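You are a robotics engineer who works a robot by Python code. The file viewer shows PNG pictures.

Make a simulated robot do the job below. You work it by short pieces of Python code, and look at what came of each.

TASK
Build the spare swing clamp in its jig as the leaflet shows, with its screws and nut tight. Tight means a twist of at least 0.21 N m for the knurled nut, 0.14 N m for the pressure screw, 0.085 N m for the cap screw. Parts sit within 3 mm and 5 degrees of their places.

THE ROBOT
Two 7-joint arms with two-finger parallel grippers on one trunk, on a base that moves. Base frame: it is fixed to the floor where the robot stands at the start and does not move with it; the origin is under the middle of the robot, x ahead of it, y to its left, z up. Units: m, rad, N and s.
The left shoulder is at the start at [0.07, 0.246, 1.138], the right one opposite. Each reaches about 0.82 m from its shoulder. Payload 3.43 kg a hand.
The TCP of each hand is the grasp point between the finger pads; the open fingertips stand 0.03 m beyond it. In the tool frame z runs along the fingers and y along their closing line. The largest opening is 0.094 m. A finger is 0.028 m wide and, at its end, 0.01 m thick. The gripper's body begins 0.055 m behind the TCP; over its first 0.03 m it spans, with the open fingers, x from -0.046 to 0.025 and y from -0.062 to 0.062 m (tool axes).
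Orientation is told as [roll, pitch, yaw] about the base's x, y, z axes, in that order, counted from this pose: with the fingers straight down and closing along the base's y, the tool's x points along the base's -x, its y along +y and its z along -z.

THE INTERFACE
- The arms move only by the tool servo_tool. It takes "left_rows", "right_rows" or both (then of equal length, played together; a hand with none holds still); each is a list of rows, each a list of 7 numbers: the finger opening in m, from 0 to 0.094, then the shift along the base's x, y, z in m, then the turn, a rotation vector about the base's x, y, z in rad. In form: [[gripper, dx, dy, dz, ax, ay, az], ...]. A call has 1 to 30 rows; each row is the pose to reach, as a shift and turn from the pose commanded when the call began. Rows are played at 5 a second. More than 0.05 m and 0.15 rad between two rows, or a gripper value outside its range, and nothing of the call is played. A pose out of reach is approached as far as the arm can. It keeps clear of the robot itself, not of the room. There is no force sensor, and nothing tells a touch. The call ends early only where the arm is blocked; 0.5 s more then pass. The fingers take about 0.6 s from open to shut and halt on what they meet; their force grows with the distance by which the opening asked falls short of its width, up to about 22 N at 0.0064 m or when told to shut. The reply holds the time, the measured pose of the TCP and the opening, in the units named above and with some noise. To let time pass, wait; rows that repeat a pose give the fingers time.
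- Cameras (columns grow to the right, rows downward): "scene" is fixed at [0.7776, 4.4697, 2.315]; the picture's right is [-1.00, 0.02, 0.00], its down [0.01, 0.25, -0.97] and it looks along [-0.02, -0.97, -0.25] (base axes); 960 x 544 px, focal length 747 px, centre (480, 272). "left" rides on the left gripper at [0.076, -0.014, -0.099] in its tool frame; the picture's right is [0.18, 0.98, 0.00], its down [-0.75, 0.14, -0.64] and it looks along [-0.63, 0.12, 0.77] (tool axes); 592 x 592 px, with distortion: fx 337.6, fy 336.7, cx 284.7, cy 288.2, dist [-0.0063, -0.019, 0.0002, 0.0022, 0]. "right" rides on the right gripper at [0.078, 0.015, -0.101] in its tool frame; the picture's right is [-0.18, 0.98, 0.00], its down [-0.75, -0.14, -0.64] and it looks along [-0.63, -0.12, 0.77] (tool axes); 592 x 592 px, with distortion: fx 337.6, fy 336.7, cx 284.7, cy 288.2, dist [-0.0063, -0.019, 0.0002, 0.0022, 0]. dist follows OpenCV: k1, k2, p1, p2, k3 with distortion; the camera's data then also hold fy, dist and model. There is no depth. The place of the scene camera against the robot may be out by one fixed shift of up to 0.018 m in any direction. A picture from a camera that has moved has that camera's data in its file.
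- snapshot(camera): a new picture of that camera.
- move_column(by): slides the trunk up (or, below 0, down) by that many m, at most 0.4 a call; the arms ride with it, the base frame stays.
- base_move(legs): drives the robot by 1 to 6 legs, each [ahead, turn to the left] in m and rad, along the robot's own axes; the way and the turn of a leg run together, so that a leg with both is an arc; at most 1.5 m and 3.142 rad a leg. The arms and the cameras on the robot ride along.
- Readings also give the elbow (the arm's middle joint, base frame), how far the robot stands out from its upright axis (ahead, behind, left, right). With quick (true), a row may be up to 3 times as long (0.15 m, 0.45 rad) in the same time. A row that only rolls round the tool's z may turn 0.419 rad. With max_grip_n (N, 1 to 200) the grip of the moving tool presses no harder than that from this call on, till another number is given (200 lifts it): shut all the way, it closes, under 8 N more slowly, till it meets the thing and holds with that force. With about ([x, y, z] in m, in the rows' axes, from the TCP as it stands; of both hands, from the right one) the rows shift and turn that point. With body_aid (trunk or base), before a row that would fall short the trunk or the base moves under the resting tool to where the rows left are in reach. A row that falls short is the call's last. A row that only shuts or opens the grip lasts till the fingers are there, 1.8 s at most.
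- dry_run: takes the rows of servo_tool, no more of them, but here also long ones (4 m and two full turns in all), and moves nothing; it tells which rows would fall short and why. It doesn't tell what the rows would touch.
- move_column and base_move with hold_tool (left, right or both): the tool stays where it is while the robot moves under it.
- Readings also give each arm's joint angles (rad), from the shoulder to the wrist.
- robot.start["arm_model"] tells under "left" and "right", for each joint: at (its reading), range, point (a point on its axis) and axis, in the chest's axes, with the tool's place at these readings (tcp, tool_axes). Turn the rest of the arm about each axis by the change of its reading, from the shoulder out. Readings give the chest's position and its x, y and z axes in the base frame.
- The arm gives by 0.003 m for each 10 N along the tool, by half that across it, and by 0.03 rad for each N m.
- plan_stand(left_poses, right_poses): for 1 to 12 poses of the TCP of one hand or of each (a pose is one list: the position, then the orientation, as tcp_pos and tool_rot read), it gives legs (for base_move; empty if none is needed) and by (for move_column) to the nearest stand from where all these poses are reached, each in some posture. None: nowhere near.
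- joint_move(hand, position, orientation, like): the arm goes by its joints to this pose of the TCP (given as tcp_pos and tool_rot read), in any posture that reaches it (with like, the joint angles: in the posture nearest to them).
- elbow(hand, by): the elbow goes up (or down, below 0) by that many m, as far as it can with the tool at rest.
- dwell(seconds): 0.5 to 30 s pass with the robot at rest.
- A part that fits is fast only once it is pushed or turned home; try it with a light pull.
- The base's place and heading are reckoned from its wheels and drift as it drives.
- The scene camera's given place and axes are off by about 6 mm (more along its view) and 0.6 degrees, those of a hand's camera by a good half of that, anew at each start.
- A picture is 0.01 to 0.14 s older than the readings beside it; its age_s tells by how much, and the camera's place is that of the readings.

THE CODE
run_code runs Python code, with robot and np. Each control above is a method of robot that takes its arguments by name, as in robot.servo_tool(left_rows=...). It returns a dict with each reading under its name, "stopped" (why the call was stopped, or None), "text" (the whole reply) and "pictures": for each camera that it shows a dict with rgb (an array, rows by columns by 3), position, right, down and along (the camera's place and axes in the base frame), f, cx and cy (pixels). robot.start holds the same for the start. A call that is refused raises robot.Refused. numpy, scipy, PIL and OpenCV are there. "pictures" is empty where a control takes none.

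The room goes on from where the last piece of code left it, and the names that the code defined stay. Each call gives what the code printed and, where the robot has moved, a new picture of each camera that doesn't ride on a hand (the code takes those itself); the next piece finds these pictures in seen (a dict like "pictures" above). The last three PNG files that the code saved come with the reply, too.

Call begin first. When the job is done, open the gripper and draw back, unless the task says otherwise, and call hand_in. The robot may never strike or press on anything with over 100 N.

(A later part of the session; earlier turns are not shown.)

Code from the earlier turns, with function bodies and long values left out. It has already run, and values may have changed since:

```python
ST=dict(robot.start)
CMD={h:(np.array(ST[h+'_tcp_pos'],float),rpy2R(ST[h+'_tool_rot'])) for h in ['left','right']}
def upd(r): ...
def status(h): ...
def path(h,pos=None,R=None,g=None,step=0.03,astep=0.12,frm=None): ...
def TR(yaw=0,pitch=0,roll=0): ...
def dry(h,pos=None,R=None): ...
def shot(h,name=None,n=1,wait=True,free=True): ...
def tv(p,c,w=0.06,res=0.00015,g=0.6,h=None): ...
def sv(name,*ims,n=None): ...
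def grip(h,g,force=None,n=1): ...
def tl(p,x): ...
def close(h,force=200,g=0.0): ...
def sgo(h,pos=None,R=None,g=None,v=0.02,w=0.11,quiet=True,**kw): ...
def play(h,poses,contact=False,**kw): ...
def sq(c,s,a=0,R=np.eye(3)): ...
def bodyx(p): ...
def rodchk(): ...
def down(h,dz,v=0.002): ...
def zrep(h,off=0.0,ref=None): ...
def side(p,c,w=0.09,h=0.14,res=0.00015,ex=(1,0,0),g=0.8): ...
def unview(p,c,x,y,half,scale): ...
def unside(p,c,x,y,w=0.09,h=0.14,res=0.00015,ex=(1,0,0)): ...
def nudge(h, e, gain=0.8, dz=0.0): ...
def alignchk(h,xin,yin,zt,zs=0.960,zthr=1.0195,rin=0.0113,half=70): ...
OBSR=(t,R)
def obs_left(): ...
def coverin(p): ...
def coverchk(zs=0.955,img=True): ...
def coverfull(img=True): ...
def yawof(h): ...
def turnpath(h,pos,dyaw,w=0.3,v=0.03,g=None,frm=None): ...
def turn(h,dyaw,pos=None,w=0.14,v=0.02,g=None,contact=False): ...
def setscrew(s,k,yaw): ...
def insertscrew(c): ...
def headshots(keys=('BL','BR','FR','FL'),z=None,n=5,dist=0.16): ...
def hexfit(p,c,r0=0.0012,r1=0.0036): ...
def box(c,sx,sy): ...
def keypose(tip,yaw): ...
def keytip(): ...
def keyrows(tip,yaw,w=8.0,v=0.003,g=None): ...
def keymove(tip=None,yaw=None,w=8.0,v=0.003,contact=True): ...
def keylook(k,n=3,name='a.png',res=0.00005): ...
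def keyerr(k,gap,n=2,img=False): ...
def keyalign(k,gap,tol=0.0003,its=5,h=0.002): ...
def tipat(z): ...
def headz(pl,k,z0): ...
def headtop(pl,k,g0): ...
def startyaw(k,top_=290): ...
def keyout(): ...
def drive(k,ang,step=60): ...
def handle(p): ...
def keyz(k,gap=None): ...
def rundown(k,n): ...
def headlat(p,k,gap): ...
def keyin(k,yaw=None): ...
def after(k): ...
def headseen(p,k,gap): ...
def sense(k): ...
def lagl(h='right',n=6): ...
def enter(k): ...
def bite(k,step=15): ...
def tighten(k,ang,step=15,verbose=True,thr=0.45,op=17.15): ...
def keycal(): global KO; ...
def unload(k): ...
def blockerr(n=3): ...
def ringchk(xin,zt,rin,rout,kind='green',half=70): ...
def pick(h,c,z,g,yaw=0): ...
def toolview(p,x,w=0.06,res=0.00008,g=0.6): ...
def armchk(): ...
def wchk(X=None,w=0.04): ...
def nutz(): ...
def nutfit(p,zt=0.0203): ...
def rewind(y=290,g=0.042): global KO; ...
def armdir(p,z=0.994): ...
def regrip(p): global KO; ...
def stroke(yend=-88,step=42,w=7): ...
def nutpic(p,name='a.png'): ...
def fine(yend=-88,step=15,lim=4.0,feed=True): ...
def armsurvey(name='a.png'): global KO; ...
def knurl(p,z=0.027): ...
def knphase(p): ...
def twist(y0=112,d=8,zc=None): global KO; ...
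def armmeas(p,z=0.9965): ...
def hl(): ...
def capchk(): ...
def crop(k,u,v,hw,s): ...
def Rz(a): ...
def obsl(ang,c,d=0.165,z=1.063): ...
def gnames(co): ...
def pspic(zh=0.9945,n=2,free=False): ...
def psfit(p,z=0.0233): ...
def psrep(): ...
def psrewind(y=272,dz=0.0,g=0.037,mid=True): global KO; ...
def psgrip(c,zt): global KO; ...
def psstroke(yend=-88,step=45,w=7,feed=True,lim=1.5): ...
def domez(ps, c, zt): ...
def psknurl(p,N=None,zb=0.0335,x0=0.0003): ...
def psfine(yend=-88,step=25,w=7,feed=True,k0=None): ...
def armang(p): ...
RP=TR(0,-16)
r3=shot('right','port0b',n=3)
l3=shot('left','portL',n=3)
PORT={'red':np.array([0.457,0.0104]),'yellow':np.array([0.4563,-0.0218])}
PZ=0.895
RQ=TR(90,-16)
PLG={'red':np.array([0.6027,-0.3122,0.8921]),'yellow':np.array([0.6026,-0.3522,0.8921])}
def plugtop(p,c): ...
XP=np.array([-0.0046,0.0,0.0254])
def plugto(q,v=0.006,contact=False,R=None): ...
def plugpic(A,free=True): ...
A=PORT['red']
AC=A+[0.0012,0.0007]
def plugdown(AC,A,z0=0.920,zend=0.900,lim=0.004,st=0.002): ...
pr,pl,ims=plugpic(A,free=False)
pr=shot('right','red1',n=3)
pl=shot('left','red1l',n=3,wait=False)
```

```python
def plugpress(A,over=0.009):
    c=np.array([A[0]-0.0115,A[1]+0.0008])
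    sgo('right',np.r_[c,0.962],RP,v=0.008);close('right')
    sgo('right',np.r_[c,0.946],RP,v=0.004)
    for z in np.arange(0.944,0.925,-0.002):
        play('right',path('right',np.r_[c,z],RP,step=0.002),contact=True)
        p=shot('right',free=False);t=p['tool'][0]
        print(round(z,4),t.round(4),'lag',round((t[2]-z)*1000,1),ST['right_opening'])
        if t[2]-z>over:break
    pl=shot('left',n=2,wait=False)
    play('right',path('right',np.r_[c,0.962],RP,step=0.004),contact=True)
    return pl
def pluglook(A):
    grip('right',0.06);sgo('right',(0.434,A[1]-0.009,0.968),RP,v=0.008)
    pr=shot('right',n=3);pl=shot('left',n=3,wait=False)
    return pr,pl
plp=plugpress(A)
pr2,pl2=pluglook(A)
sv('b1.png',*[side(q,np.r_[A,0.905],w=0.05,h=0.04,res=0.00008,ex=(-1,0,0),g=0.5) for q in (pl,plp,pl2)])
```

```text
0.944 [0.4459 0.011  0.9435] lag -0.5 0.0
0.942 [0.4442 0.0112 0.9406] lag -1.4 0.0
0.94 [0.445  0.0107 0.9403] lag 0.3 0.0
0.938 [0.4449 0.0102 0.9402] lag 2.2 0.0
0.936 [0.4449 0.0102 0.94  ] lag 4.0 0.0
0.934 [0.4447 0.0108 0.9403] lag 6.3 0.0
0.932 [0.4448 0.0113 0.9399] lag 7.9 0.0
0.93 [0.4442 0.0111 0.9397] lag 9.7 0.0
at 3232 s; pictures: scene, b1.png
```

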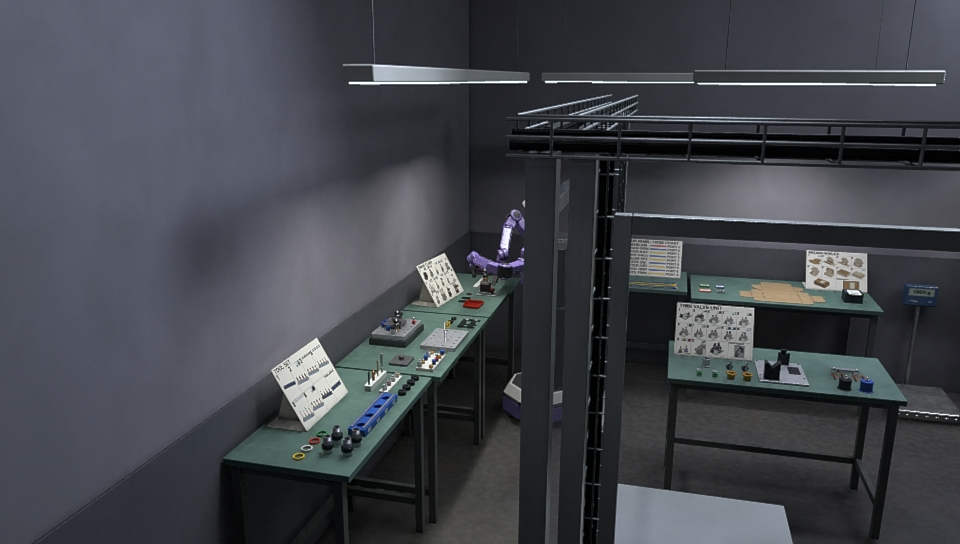

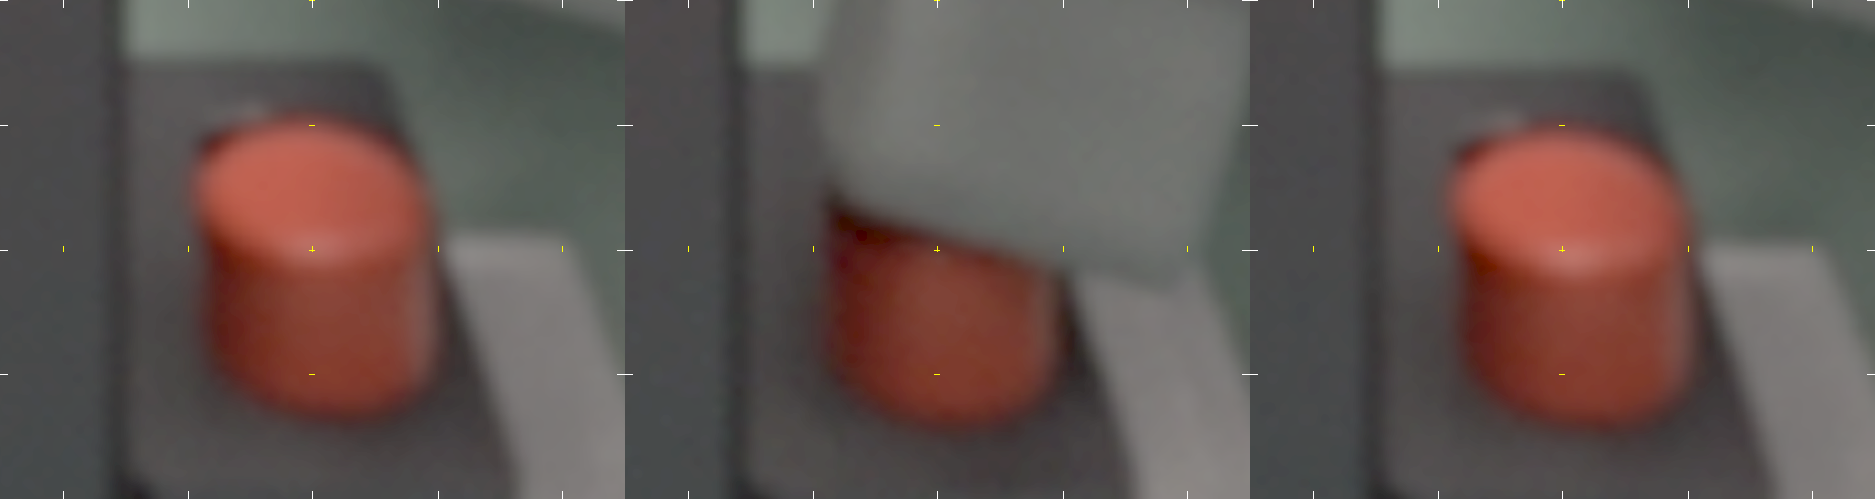

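```python
def plugpull(A,F=1,g=0.026):
    AC=A+[0.0005,0.0006]
    grip('right',g);plugto(np.r_[AC,0.93],v=0.006);plugto(np.r_[AC,0.9095],v=0.003,contact=True)
    close('right',force=F);upd(robot.dwell(seconds=1.5));status('right')
    pr=shot('right',n=2,free=False);o=[pr];print(tl(pr,XP).round(4))
    for z in [0.9115,0.9135]:
        plugto(np.r_[AC,z],v=0.002,contact=True);pr=shot('right',n=2,free=False);o.append(pr);print(tl(pr,XP).round(4),ST['right_opening'])
    return o
o=plugpull(A)
sv('b1.png',*[side(q,np.r_[A,0.9],w=0.04,h=0.05,res=0.00008,ex=(0,-1,0),g=0.5) for q in o])
```

```text
right pos [0.4457 0.0091 0.9312] rpy [  0.1 -16.    0.1] open 0.0175 err mm [-0.4 -1.9 -1.4] deg [ 0.06 -0.04  0.09] q [ 2.35  0.03  0.95  2.16 -1.16 -0.95  2.14] stop None
[0.4574 0.0095 0.9083]
[0.4571 0.0101 0.9103] 0.0176
[0.4576 0.0096 0.9128] 0.0178
at 3242 s; pictures: scene, b1.png
```

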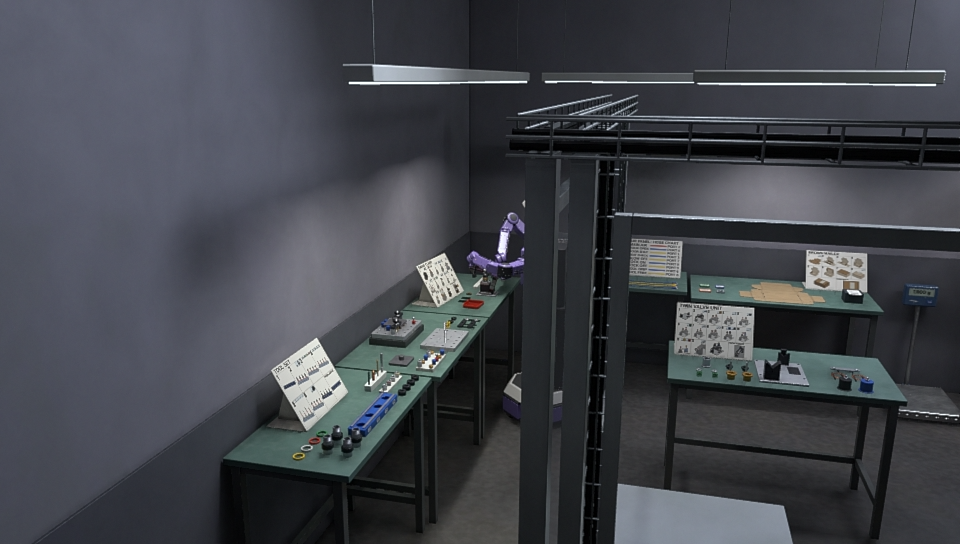

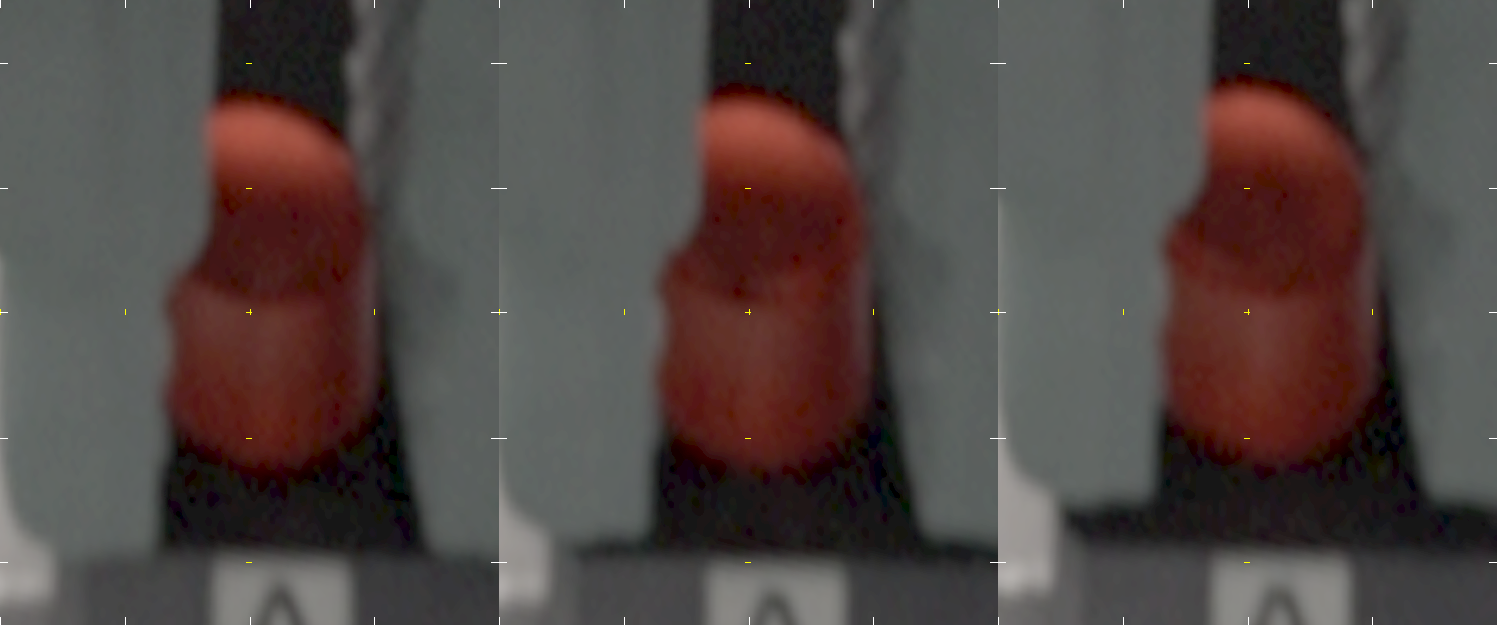

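```python
grip('right',0.026,force=200);upd(robot.dwell(seconds=0.5))
plugto(np.r_[A+[0.0005,0.0006],0.935],v=0.005)
pr3,pl3=pluglook(A)
plp=plugpress(A,over=0.007)
pr4,pl4=pluglook(A)
sv('b1.png',*[side(q,np.r_[A,0.905],w=0.05,h=0.04,res=0.00008,ex=(-1,0,0),g=0.5) for q in (pl2,pl3,pl4)])
```

```text
0.944 [0.4455 0.0111 0.9441] lag 0.1 0.0
0.942 [0.4453 0.0107 0.9409] lag -1.1 0.0
0.94 [0.4454 0.0103 0.9401] lag 0.1 0.0
0.938 [0.4453 0.0103 0.94  ] lag 2.0 0.0
0.936 [0.4445 0.0112 0.9396] lag 3.6 0.0
0.934 [0.4444 0.0112 0.9395] lag 5.5 0.0
0.932 [0.4446 0.0106 0.9395] lag 7.5 0.0
at 3263 s; pictures: scene, b1.png
```

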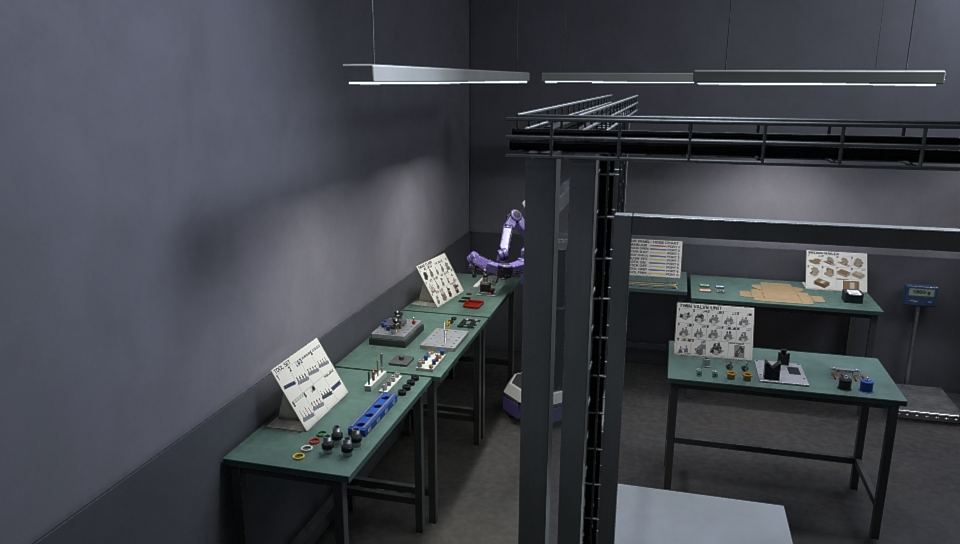

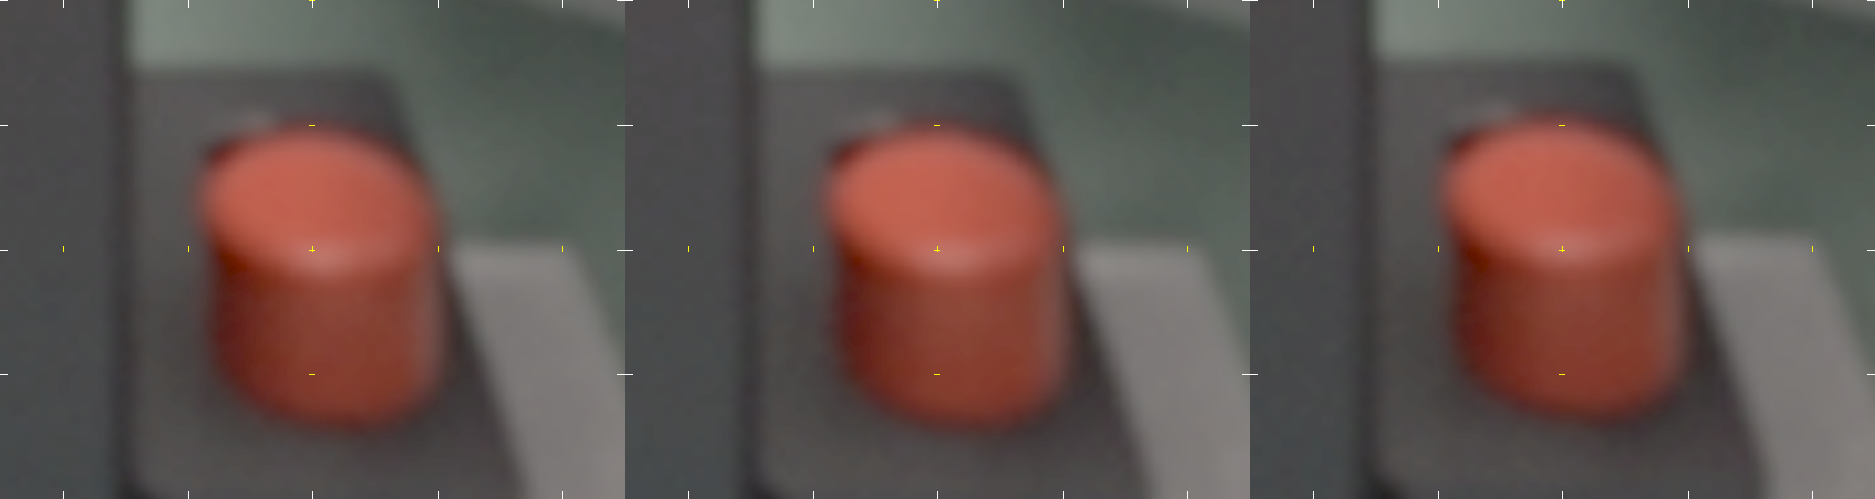

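```python
sgo('right',(0.415,-0.01,1.00),RP,g=0.04,v=0.015)
sgo('right',(0.415,-0.10,1.06),RP,v=0.02)
sgo('right',(0.50,-0.20,1.08),TR(45,-16),v=0.025)
sgo('right',(0.603,-0.30,1.04),RQ,v=0.025)
sgo('right',(0.603,-0.36,0.96),RQ,v=0.015)
c=PLG['yellow'];tgt=np.array([c[0]+0.0006,c[1]-0.011+0.0008,0.9153])
sgo('right',tgt+[0,0,0.014],RQ,g=0.028,v=0.008)
play('right',path('right',tgt+[0,0,0.002],step=0.002),contact=True)
p=shot('right',n=2);print(p['tool'][0]-tgt,plugtop(p,c))
play('right',path('right',tgt,step=0.001),contact=True)
p=shot('right',n=2);print(p['tool'][0]-tgt,plugtop(p,c))
x=p['tool'][1].T@(plugtop(p,c)[0]-p['tool'][0]);print(x)
sv('b1.png',tv(p,c,w=0.06,res=0.0001),p['rgb'])
```

```text
[-0.0007 -0.0014  0.0012] (array([ 0.6024, -0.3528,  0.8921]), 0.0085, 0.158, 49)
[-0.0008 -0.0006 -0.0007] (array([ 0.6031, -0.3517,  0.8921]), 0.0085, 0.145, 49)
[-0.0047 -0.0007  0.0247]
at 3278 s; pictures: scene, b1.png
```

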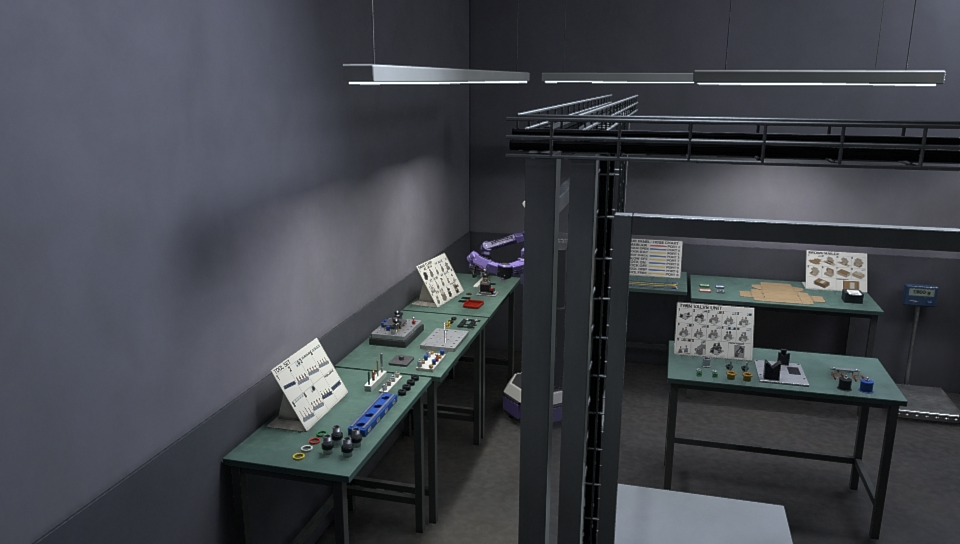

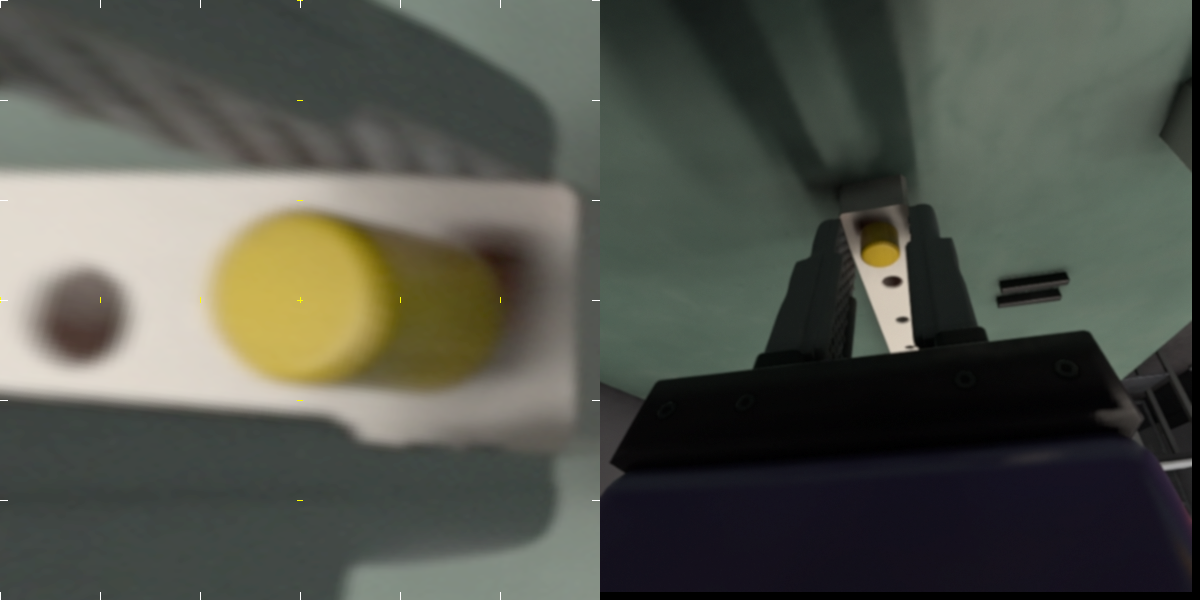

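```python
print(close('right'))
p=shot('right',n=2,free=False);f=plugtop(p,c);XP=p['tool'][1].T@(f[0]-p['tool'][0]);print('in hand',XP);XP[1]=0
z=CMD['right'][0][2]
for dz in [0.004,0.012,0.024]:
    play('right',path('right',np.r_[CMD['right'][0][:2],z+dz],step=0.002),contact=True); status('right')
p=shot('right',n=2,free=False);f=plugtop(p,tl(p,XP));print(f,p['tool'][1].T@(f[0]-p['tool'][0]))
i0=tv(p,tl(p,XP),w=0.06,res=0.0001)
assert 0.015<ST['right_opening']<0.019
sgo('right',(0.603,-0.35,0.99),RQ,v=0.01)
sgo('right',(0.59,-0.28,1.05),RQ,v=0.015)
sgo('right',(0.56,-0.22,1.07),RQ,v=0.015)
sgo('right',(0.48,-0.15,1.08),TR(45,-16),v=0.015)
sgo('right',(0.415,-0.10,1.06),RP,v=0.015)
sgo('right',(0.415,-0.02,1.01),RP,v=0.012)
status('right')
pr=shot('right',n=2);pl=shot('left',n=3,wait=False)
t=tl(pr,XP);print(t)
sv('b1.png',i0,side(pl,t-[0,0,0.01],w=0.06,h=0.06,res=0.0001,ex=(-1,0,0)),side(pr,t-[0,0,0.01],w=0.06,h=0.06,res=0.0001,ex=(0,-1,0)))
```

```text
0.0168
in hand [-0.005   0.0003  0.0245]
right pos [ 0.602  -0.3628  0.9186] rpy [  0.1 -15.9  90.1] open 0.0168 err mm [-1.2 -0.4 -0.7] deg [-0.13  0.06  0.1 ] q [ 1.9   1.18  1.01  1.62 -0.76 -1.45 -0.86] stop None
right pos [ 0.6022 -0.3631  0.9269] rpy [  0.1 -15.9  90.1] open 0.0168 err mm [-1.  -0.7 -0.4] deg [-0.13  0.06  0.1 ] q [ 1.92  1.18  1.02  1.62 -0.75 -1.47 -0.84] stop None
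right pos [ 0.6017 -0.3631  0.9393] rpy [  0.1 -15.9  90.1] open 0.0168 err mm [-1.5 -0.7  0. ] deg [-0.13  0.06  0.1 ] q [ 1.94  1.19  1.02  1.63 -0.74 -1.5  -0.82] stop None
(array([ 0.6012, -0.3499,  0.9168]), 0.0085, 0.061, 15) [-0.005   0.0003  0.0245]
right pos [ 0.4137 -0.0208  1.0115] rpy [ -0.1 -16.2   0.1] open 0.0168 err mm [-1.3 -0.8  1.5] deg [-0.05 -0.16  0.06] q [ 2.56  0.24  1.06  2.33 -0.9  -1.07  2.05] stop None
[ 0.4254 -0.0209  0.9883]
at 3299 s; pictures: scene, b1.png
```

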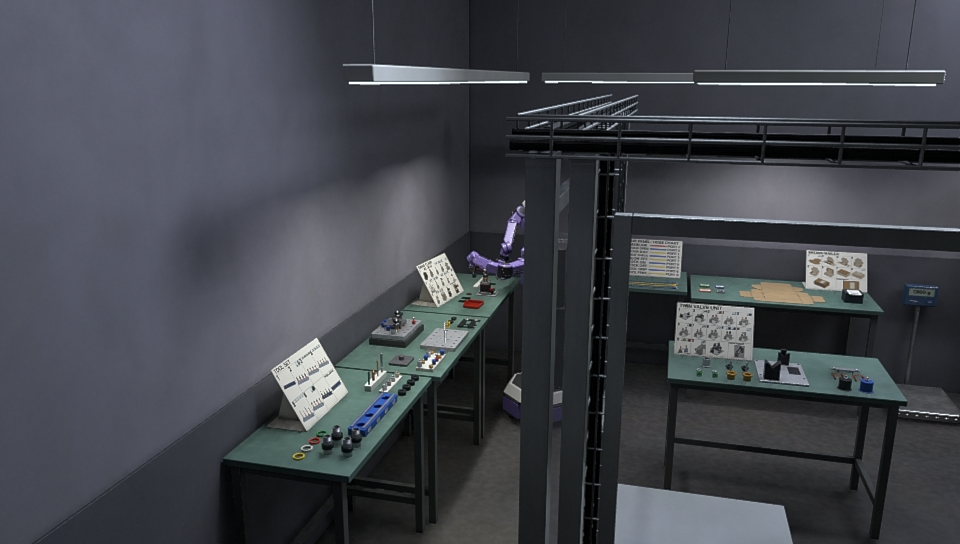

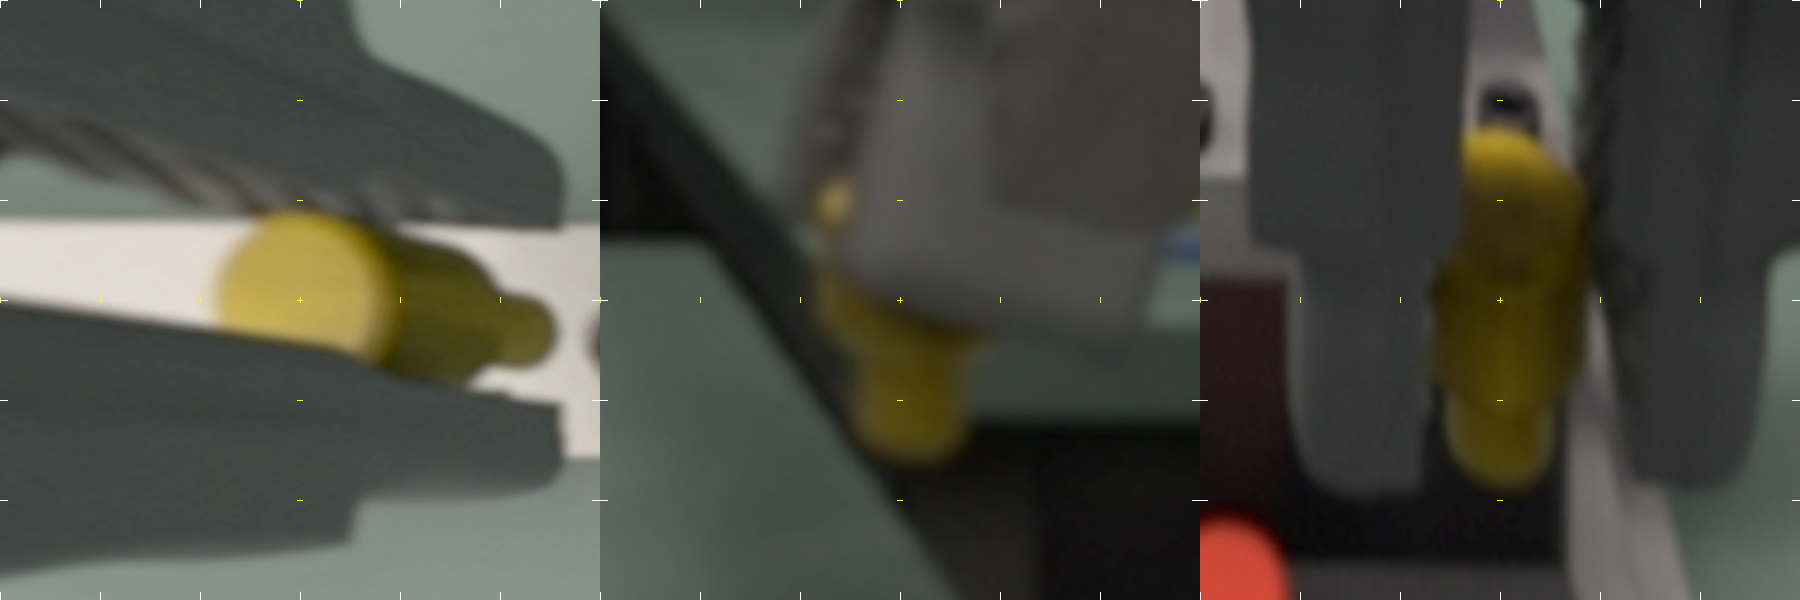

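```python
A=PORT['yellow']
plugto(np.r_[0.435,A[1],0.945],v=0.01)
plugto(np.r_[A,0.935])
AC=A+[0.0010,0.0007]
plugto(np.r_[AC,0.9235],v=0.003)
pr,pl,ims=plugpic(A)
sv('b1.png',side(l3,np.r_[A,0.9],w=0.05,h=0.04,res=0.00008,ex=(-1,0,0),g=0.45),side(pl,np.r_[A,0.9],w=0.05,h=0.04,res=0.00008,ex=(-1,0,0),g=0.45),side(r3,np.r_[A,0.9],w=0.05,h=0.04,res=0.00008,ex=(0,-1,0),g=0.45),side(pr,np.r_[A,0.9],w=0.05,h=0.04,res=0.00008,ex=(0,-1,0),g=0.45),n=2)
sv('b2.png',side(pr,np.r_[A[0],-0.008,0.91],w=0.08,h=0.06,res=0.00012,ex=(0,-1,0),g=0.5))
```

```text
top [ 0.4572 -0.0222  0.9227] off [ 0.9 -0.4] above home 15.7 lagz -0.8 open 0.0168
at 3304 s; pictures: scene, b1.png, b2.png
```

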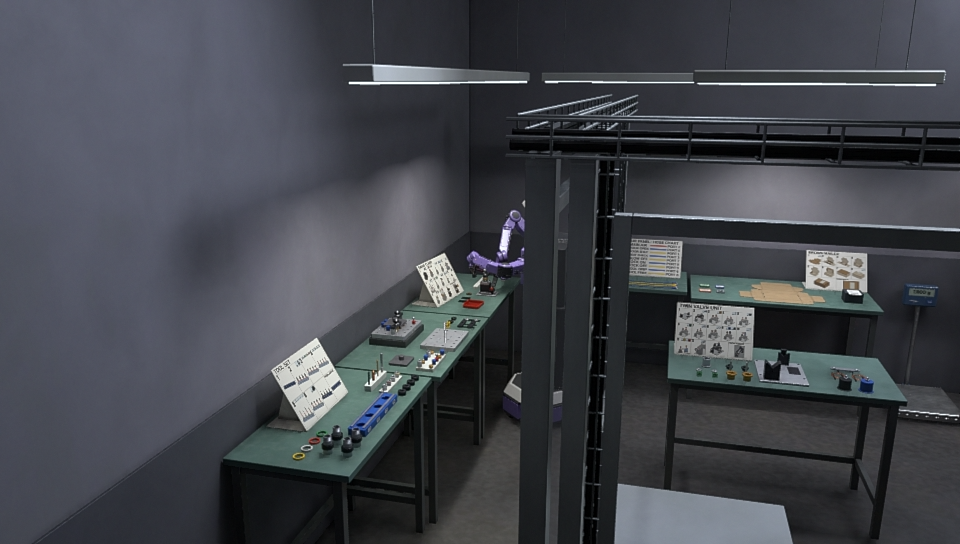

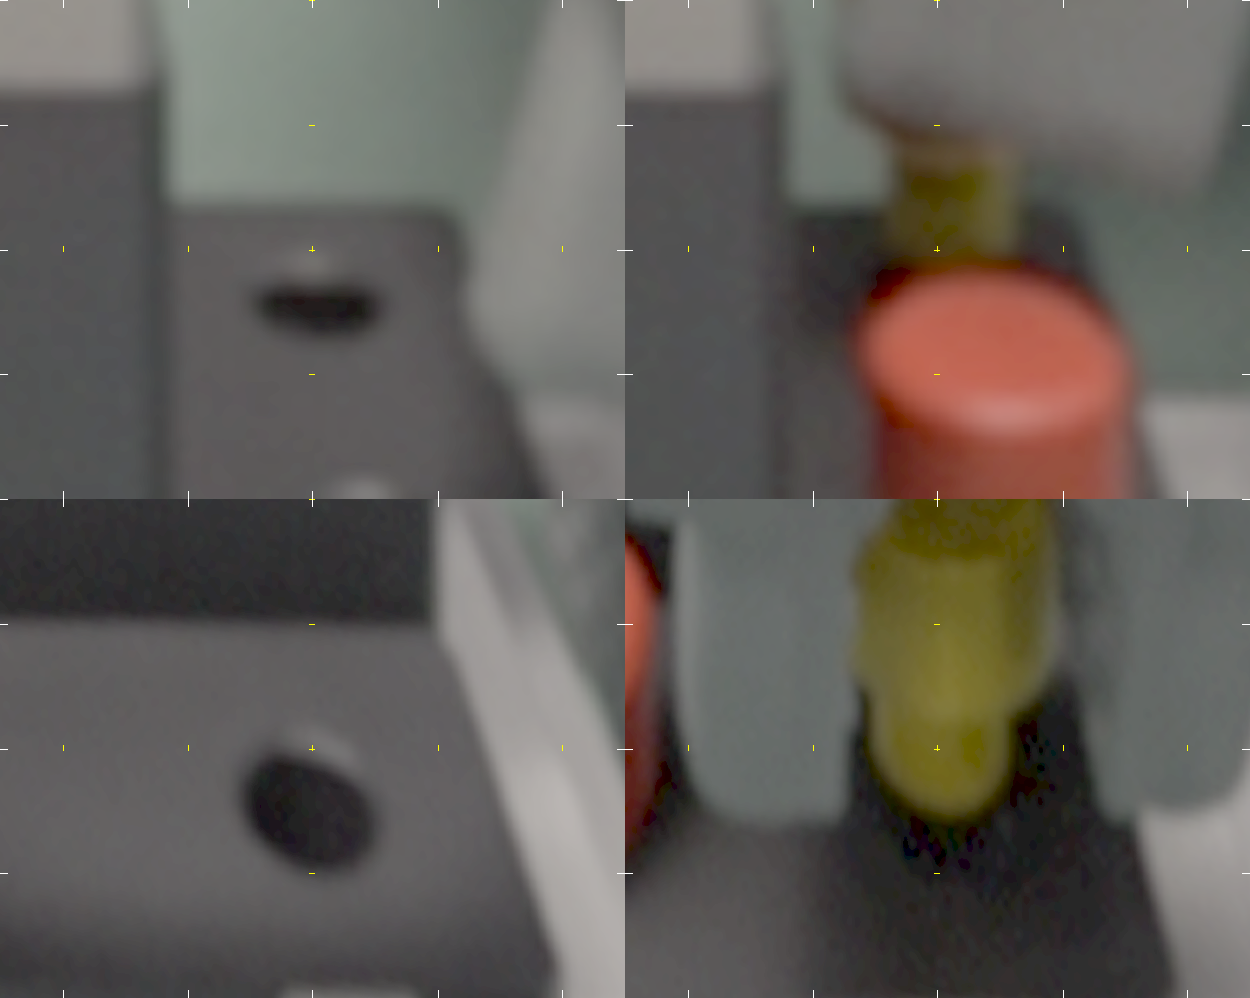

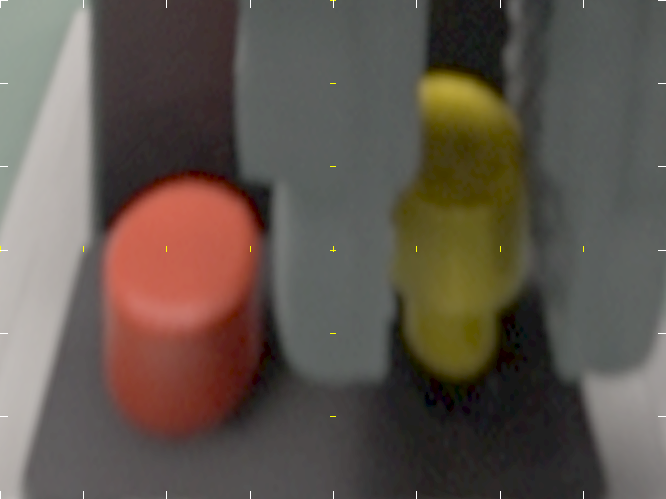

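```python
AC=A+[0.0015,0.0010]
plugto(np.r_[AC,0.9245],v=0.003)
plugdown(AC,A,lim=0.0038)
pr,pl,ims=plugpic(A,free=False)
sv('b1.png',side(pr,np.r_[A[0],-0.008,0.905],w=0.08,h=0.06,res=0.00012,ex=(0,-1,0),g=0.5),ims[0])
```

```text
0.92 above home 12.8 xy [0.8 0.2] lag -0.2 0.0168 slip [ 1.2 -0.4 -0.3]
0.918 above home 11.2 xy [-0.3  0.3] lag 0.2 0.0168 slip [ 1.3 -0.6 -0.4]
0.916 above home 8.6 xy [0.4 0. ] lag -0.4 0.0168 slip [ 1.2 -0.  -0.3]
0.914 above home 6.2 xy [ 0.9 -0.2] lag -0.8 0.0168 slip [ 1.4  0.2 -0.4]
0.912 above home 4.7 xy [ 1.3 -0.5] lag -0.3 0.0168 slip [ 1.1  0.1 -0.3]
0.91 above home 1.9 xy [ 1.4 -0.4] lag -1.1 0.0168 slip [ 1.4 -0.3 -0.4]
0.908 above home 0.8 xy [ 1.7 -0.2] lag -0.2 0.0168 slip [ 1.  -0.6 -0.3]
0.906 above home 0.9 xy [ 1.7 -0.2] lag 1.9 0.0168 slip [ 1.  -0.2 -0.3]
0.904 above home 0.6 xy [ 1.3 -0.2] lag 3.6 0.0168 slip [ 0.9 -0.1 -0.3]
0.902 above home 1.0 xy [ 1.6 -0.2] lag 6.0 0.0168 slip [ 1.3 -1.  -0.4]
top [ 0.4579 -0.022   0.908 ] off [ 1.6 -0.2] above home 1.0 lagz 5.8 open 0.0168
at 3316 s; pictures: scene, b1.png
```

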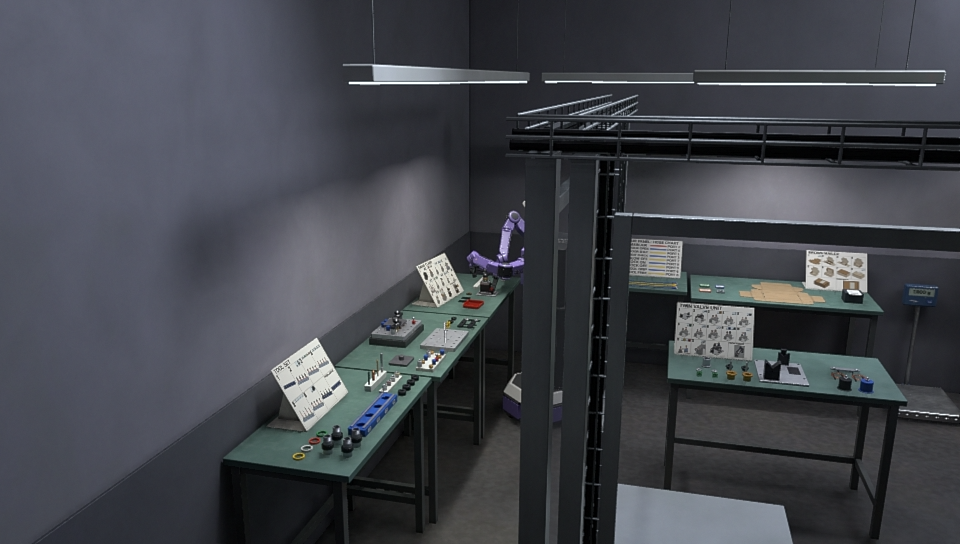

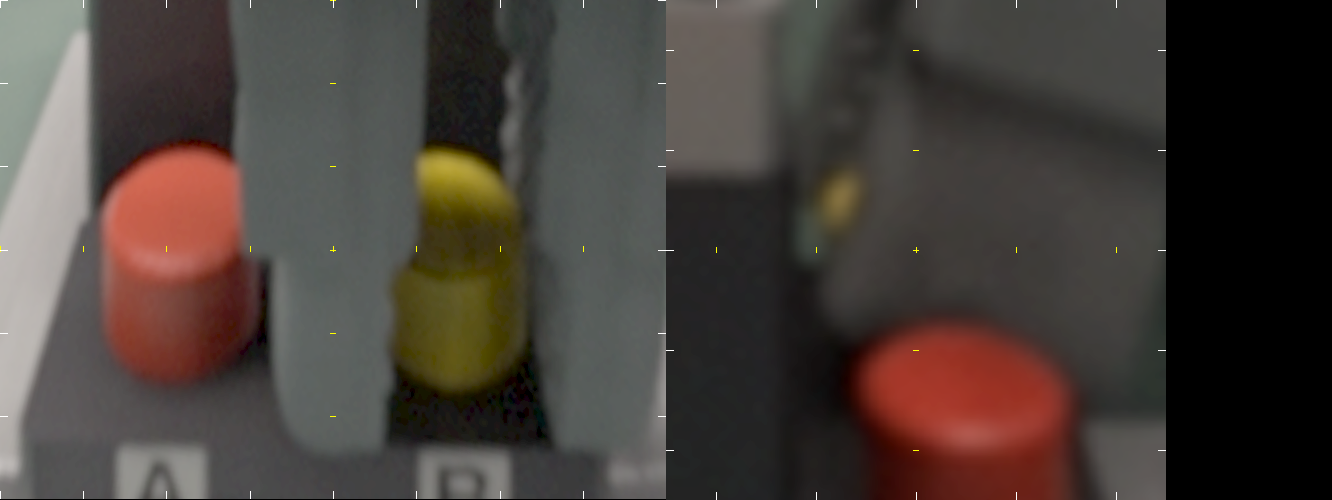

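```python
AC2=A+[0.001,0.0006]
plugto(np.r_[AC2,0.9080],v=0.002,contact=True)
grip('right',0.0,force=1,n=3);upd(robot.dwell(seconds=1.5));status('right')
pr=shot('right',n=2,free=False);o=[pr];print(tl(pr,XP).round(4))
for z in [0.9105,0.9125]:
    plugto(np.r_[AC2,z],v=0.002,contact=True);pr=shot('right',n=2,free=False);o.append(pr);print(tl(pr,XP).round(4),ST['right_opening'])
sv('b1.png',*[side(q,np.r_[A[0],-0.008,0.9],w=0.06,h=0.05,res=0.0001,ex=(0,-1,0),g=0.5) for q in o])
```

```text
right pos [ 0.4458 -0.0222  0.9292] rpy [ -0.2 -15.9   0.1] open 0.0175 err mm [ 0.1 -1.  -1. ] deg [-0.22  0.07  0.01] q [ 2.39  0.1   0.89  2.24 -1.21 -0.91  2.13] stop None
[ 0.4578 -0.0223  0.9076]
[ 0.4571 -0.0222  0.9091] 0.0178
[ 0.457  -0.0226  0.9108] 0.0175
at 3323 s; pictures: scene, b1.png
```

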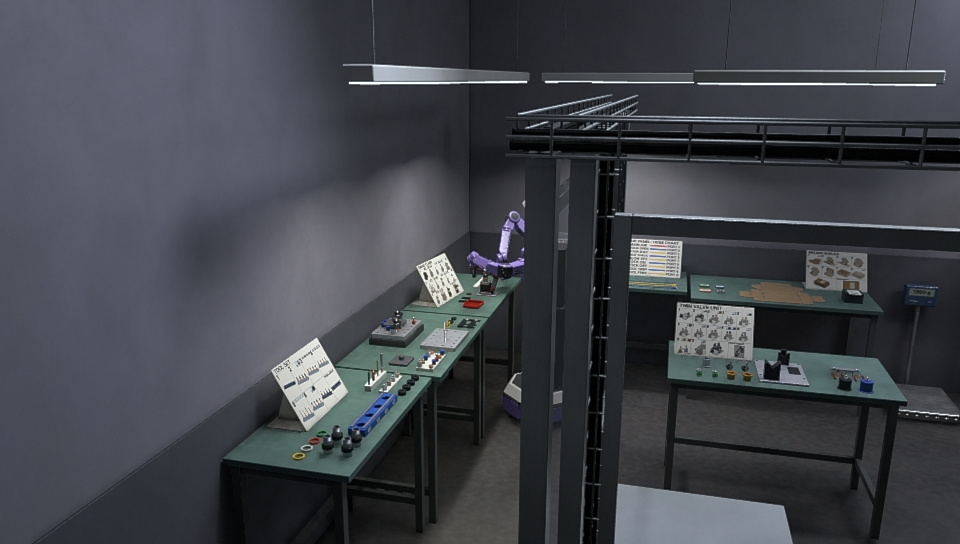

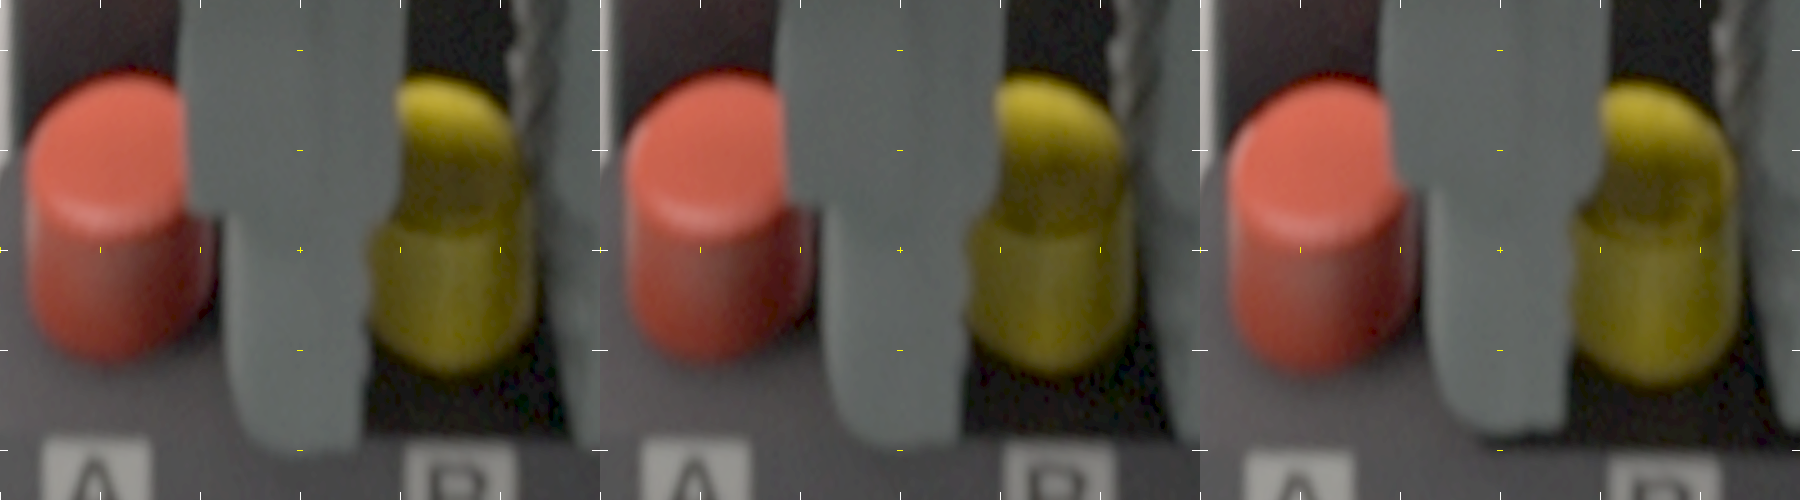

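```python
grip('right',0.021,force=200);upd(robot.dwell(seconds=0.5))
plugto(np.r_[AC2,0.935],v=0.004)
plp=plugpress(A,over=0.008)
pr,pl=pluglook(np.array([0.457,-0.004]))
sv('b1.png',side(pr,np.r_[A[0],-0.006,0.9],w=0.08,h=0.06,res=0.0001,ex=(0,-1,0),g=0.5),side(pl,np.r_[A[0],-0.006,0.9],w=0.08,h=0.06,res=0.0001,ex=(-1,0,0),g=0.5))
```

```text
0.944 [ 0.4443 -0.0216  0.9429] lag -1.1 0.0001
0.942 [ 0.4451 -0.0213  0.9415] lag -0.5 0.0001
0.94 [ 0.4451 -0.0216  0.9401] lag 0.1 0.0001
0.938 [ 0.445  -0.0215  0.94  ] lag 2.0 0.0001
0.936 [ 0.4443 -0.0215  0.9393] lag 3.3 0.0001
0.934 [ 0.4445 -0.0218  0.939 ] lag 5.0 0.0001
0.932 [ 0.4441 -0.0221  0.9392] lag 7.2 0.0001
0.93 [ 0.4439 -0.0218  0.9401] lag 10.1 0.0001
at 3342 s; pictures: scene, b1.png
```

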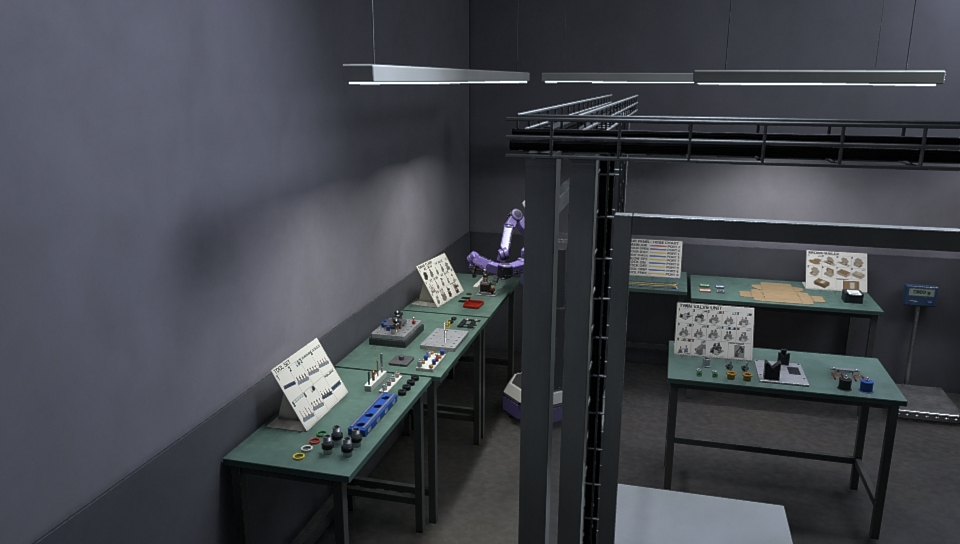

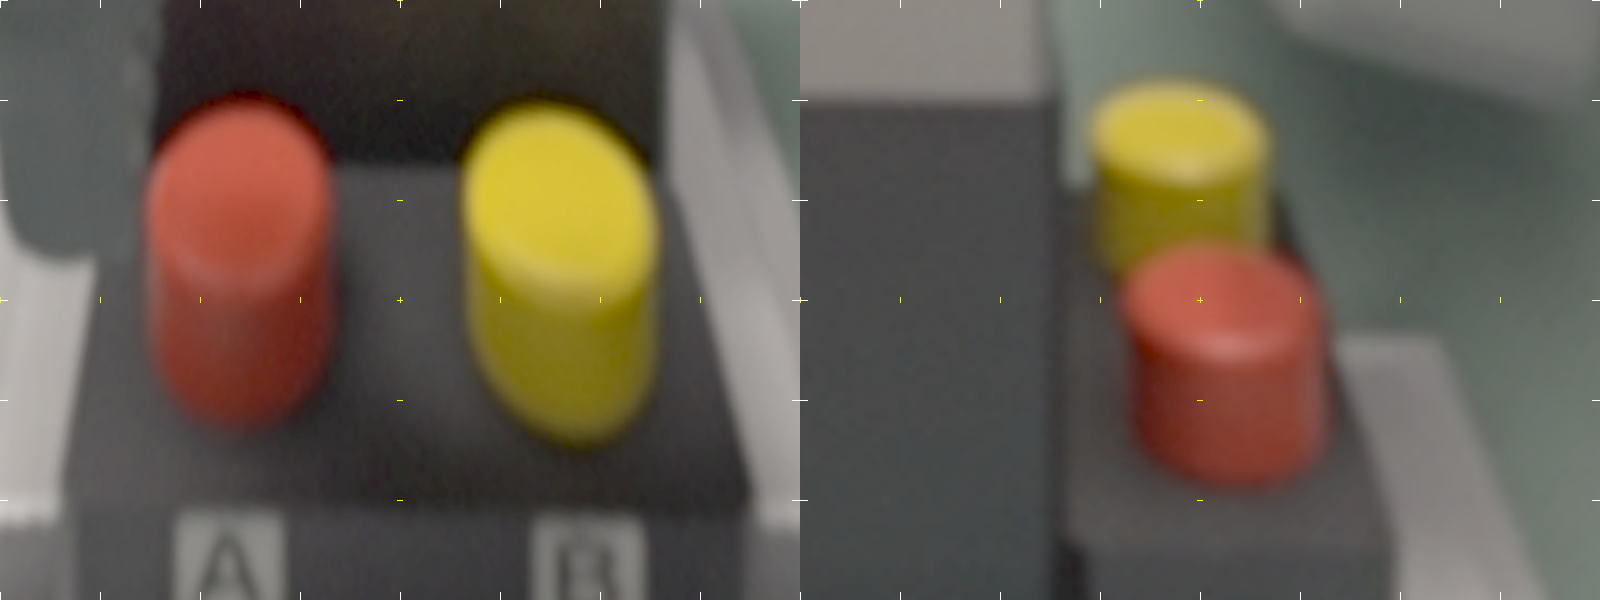

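```python
sgo('right',(0.415,-0.02,1.00),RP,v=0.015)
sgo('right',(0.41,-0.08,1.09),TR(0),g=0.094,v=0.02)
turn('right',90)
sgo('right',(0.505,-0.06,1.085),TR(90),v=0.02)
sgo('right',(0.505,-0.06,1.075),TR(90),v=0.01)
pt=shot('right','fin_top',n=3)
sgo('right',(0.51,-0.21,1.08),TR(70,-20),v=0.02)
po=OBSR[0]+[0,-0.04,-0.035]
print(dry('right',po,OBSR[1]))
sgo('right',po,OBSR[1],v=0.015)
pr=shot('right','fin_side',n=3);pl=shot('left','fin_sideL',n=3,wait=False)
sv('b1.png',tv(pt,(0.495,-0.04,0.9945),w=0.11,res=0.00012),side(pr,(0.5055,-0.067,0.985),w=0.09,h=0.11,res=0.00012,ex=(1,0,0),g=0.6))
sv('b2.png',side(pl,(0.495,-0.009,0.95),w=0.14,h=0.19,res=0.0002,ex=(-1,0,0),g=0.6),side(pr,(0.495,-0.03,0.95),w=0.14,h=0.19,res=0.0002,ex=(1,0,0),g=0.6))
```

```text
every row is in reach
at 3356 s; pictures: scene, b1.png, b2.png
```

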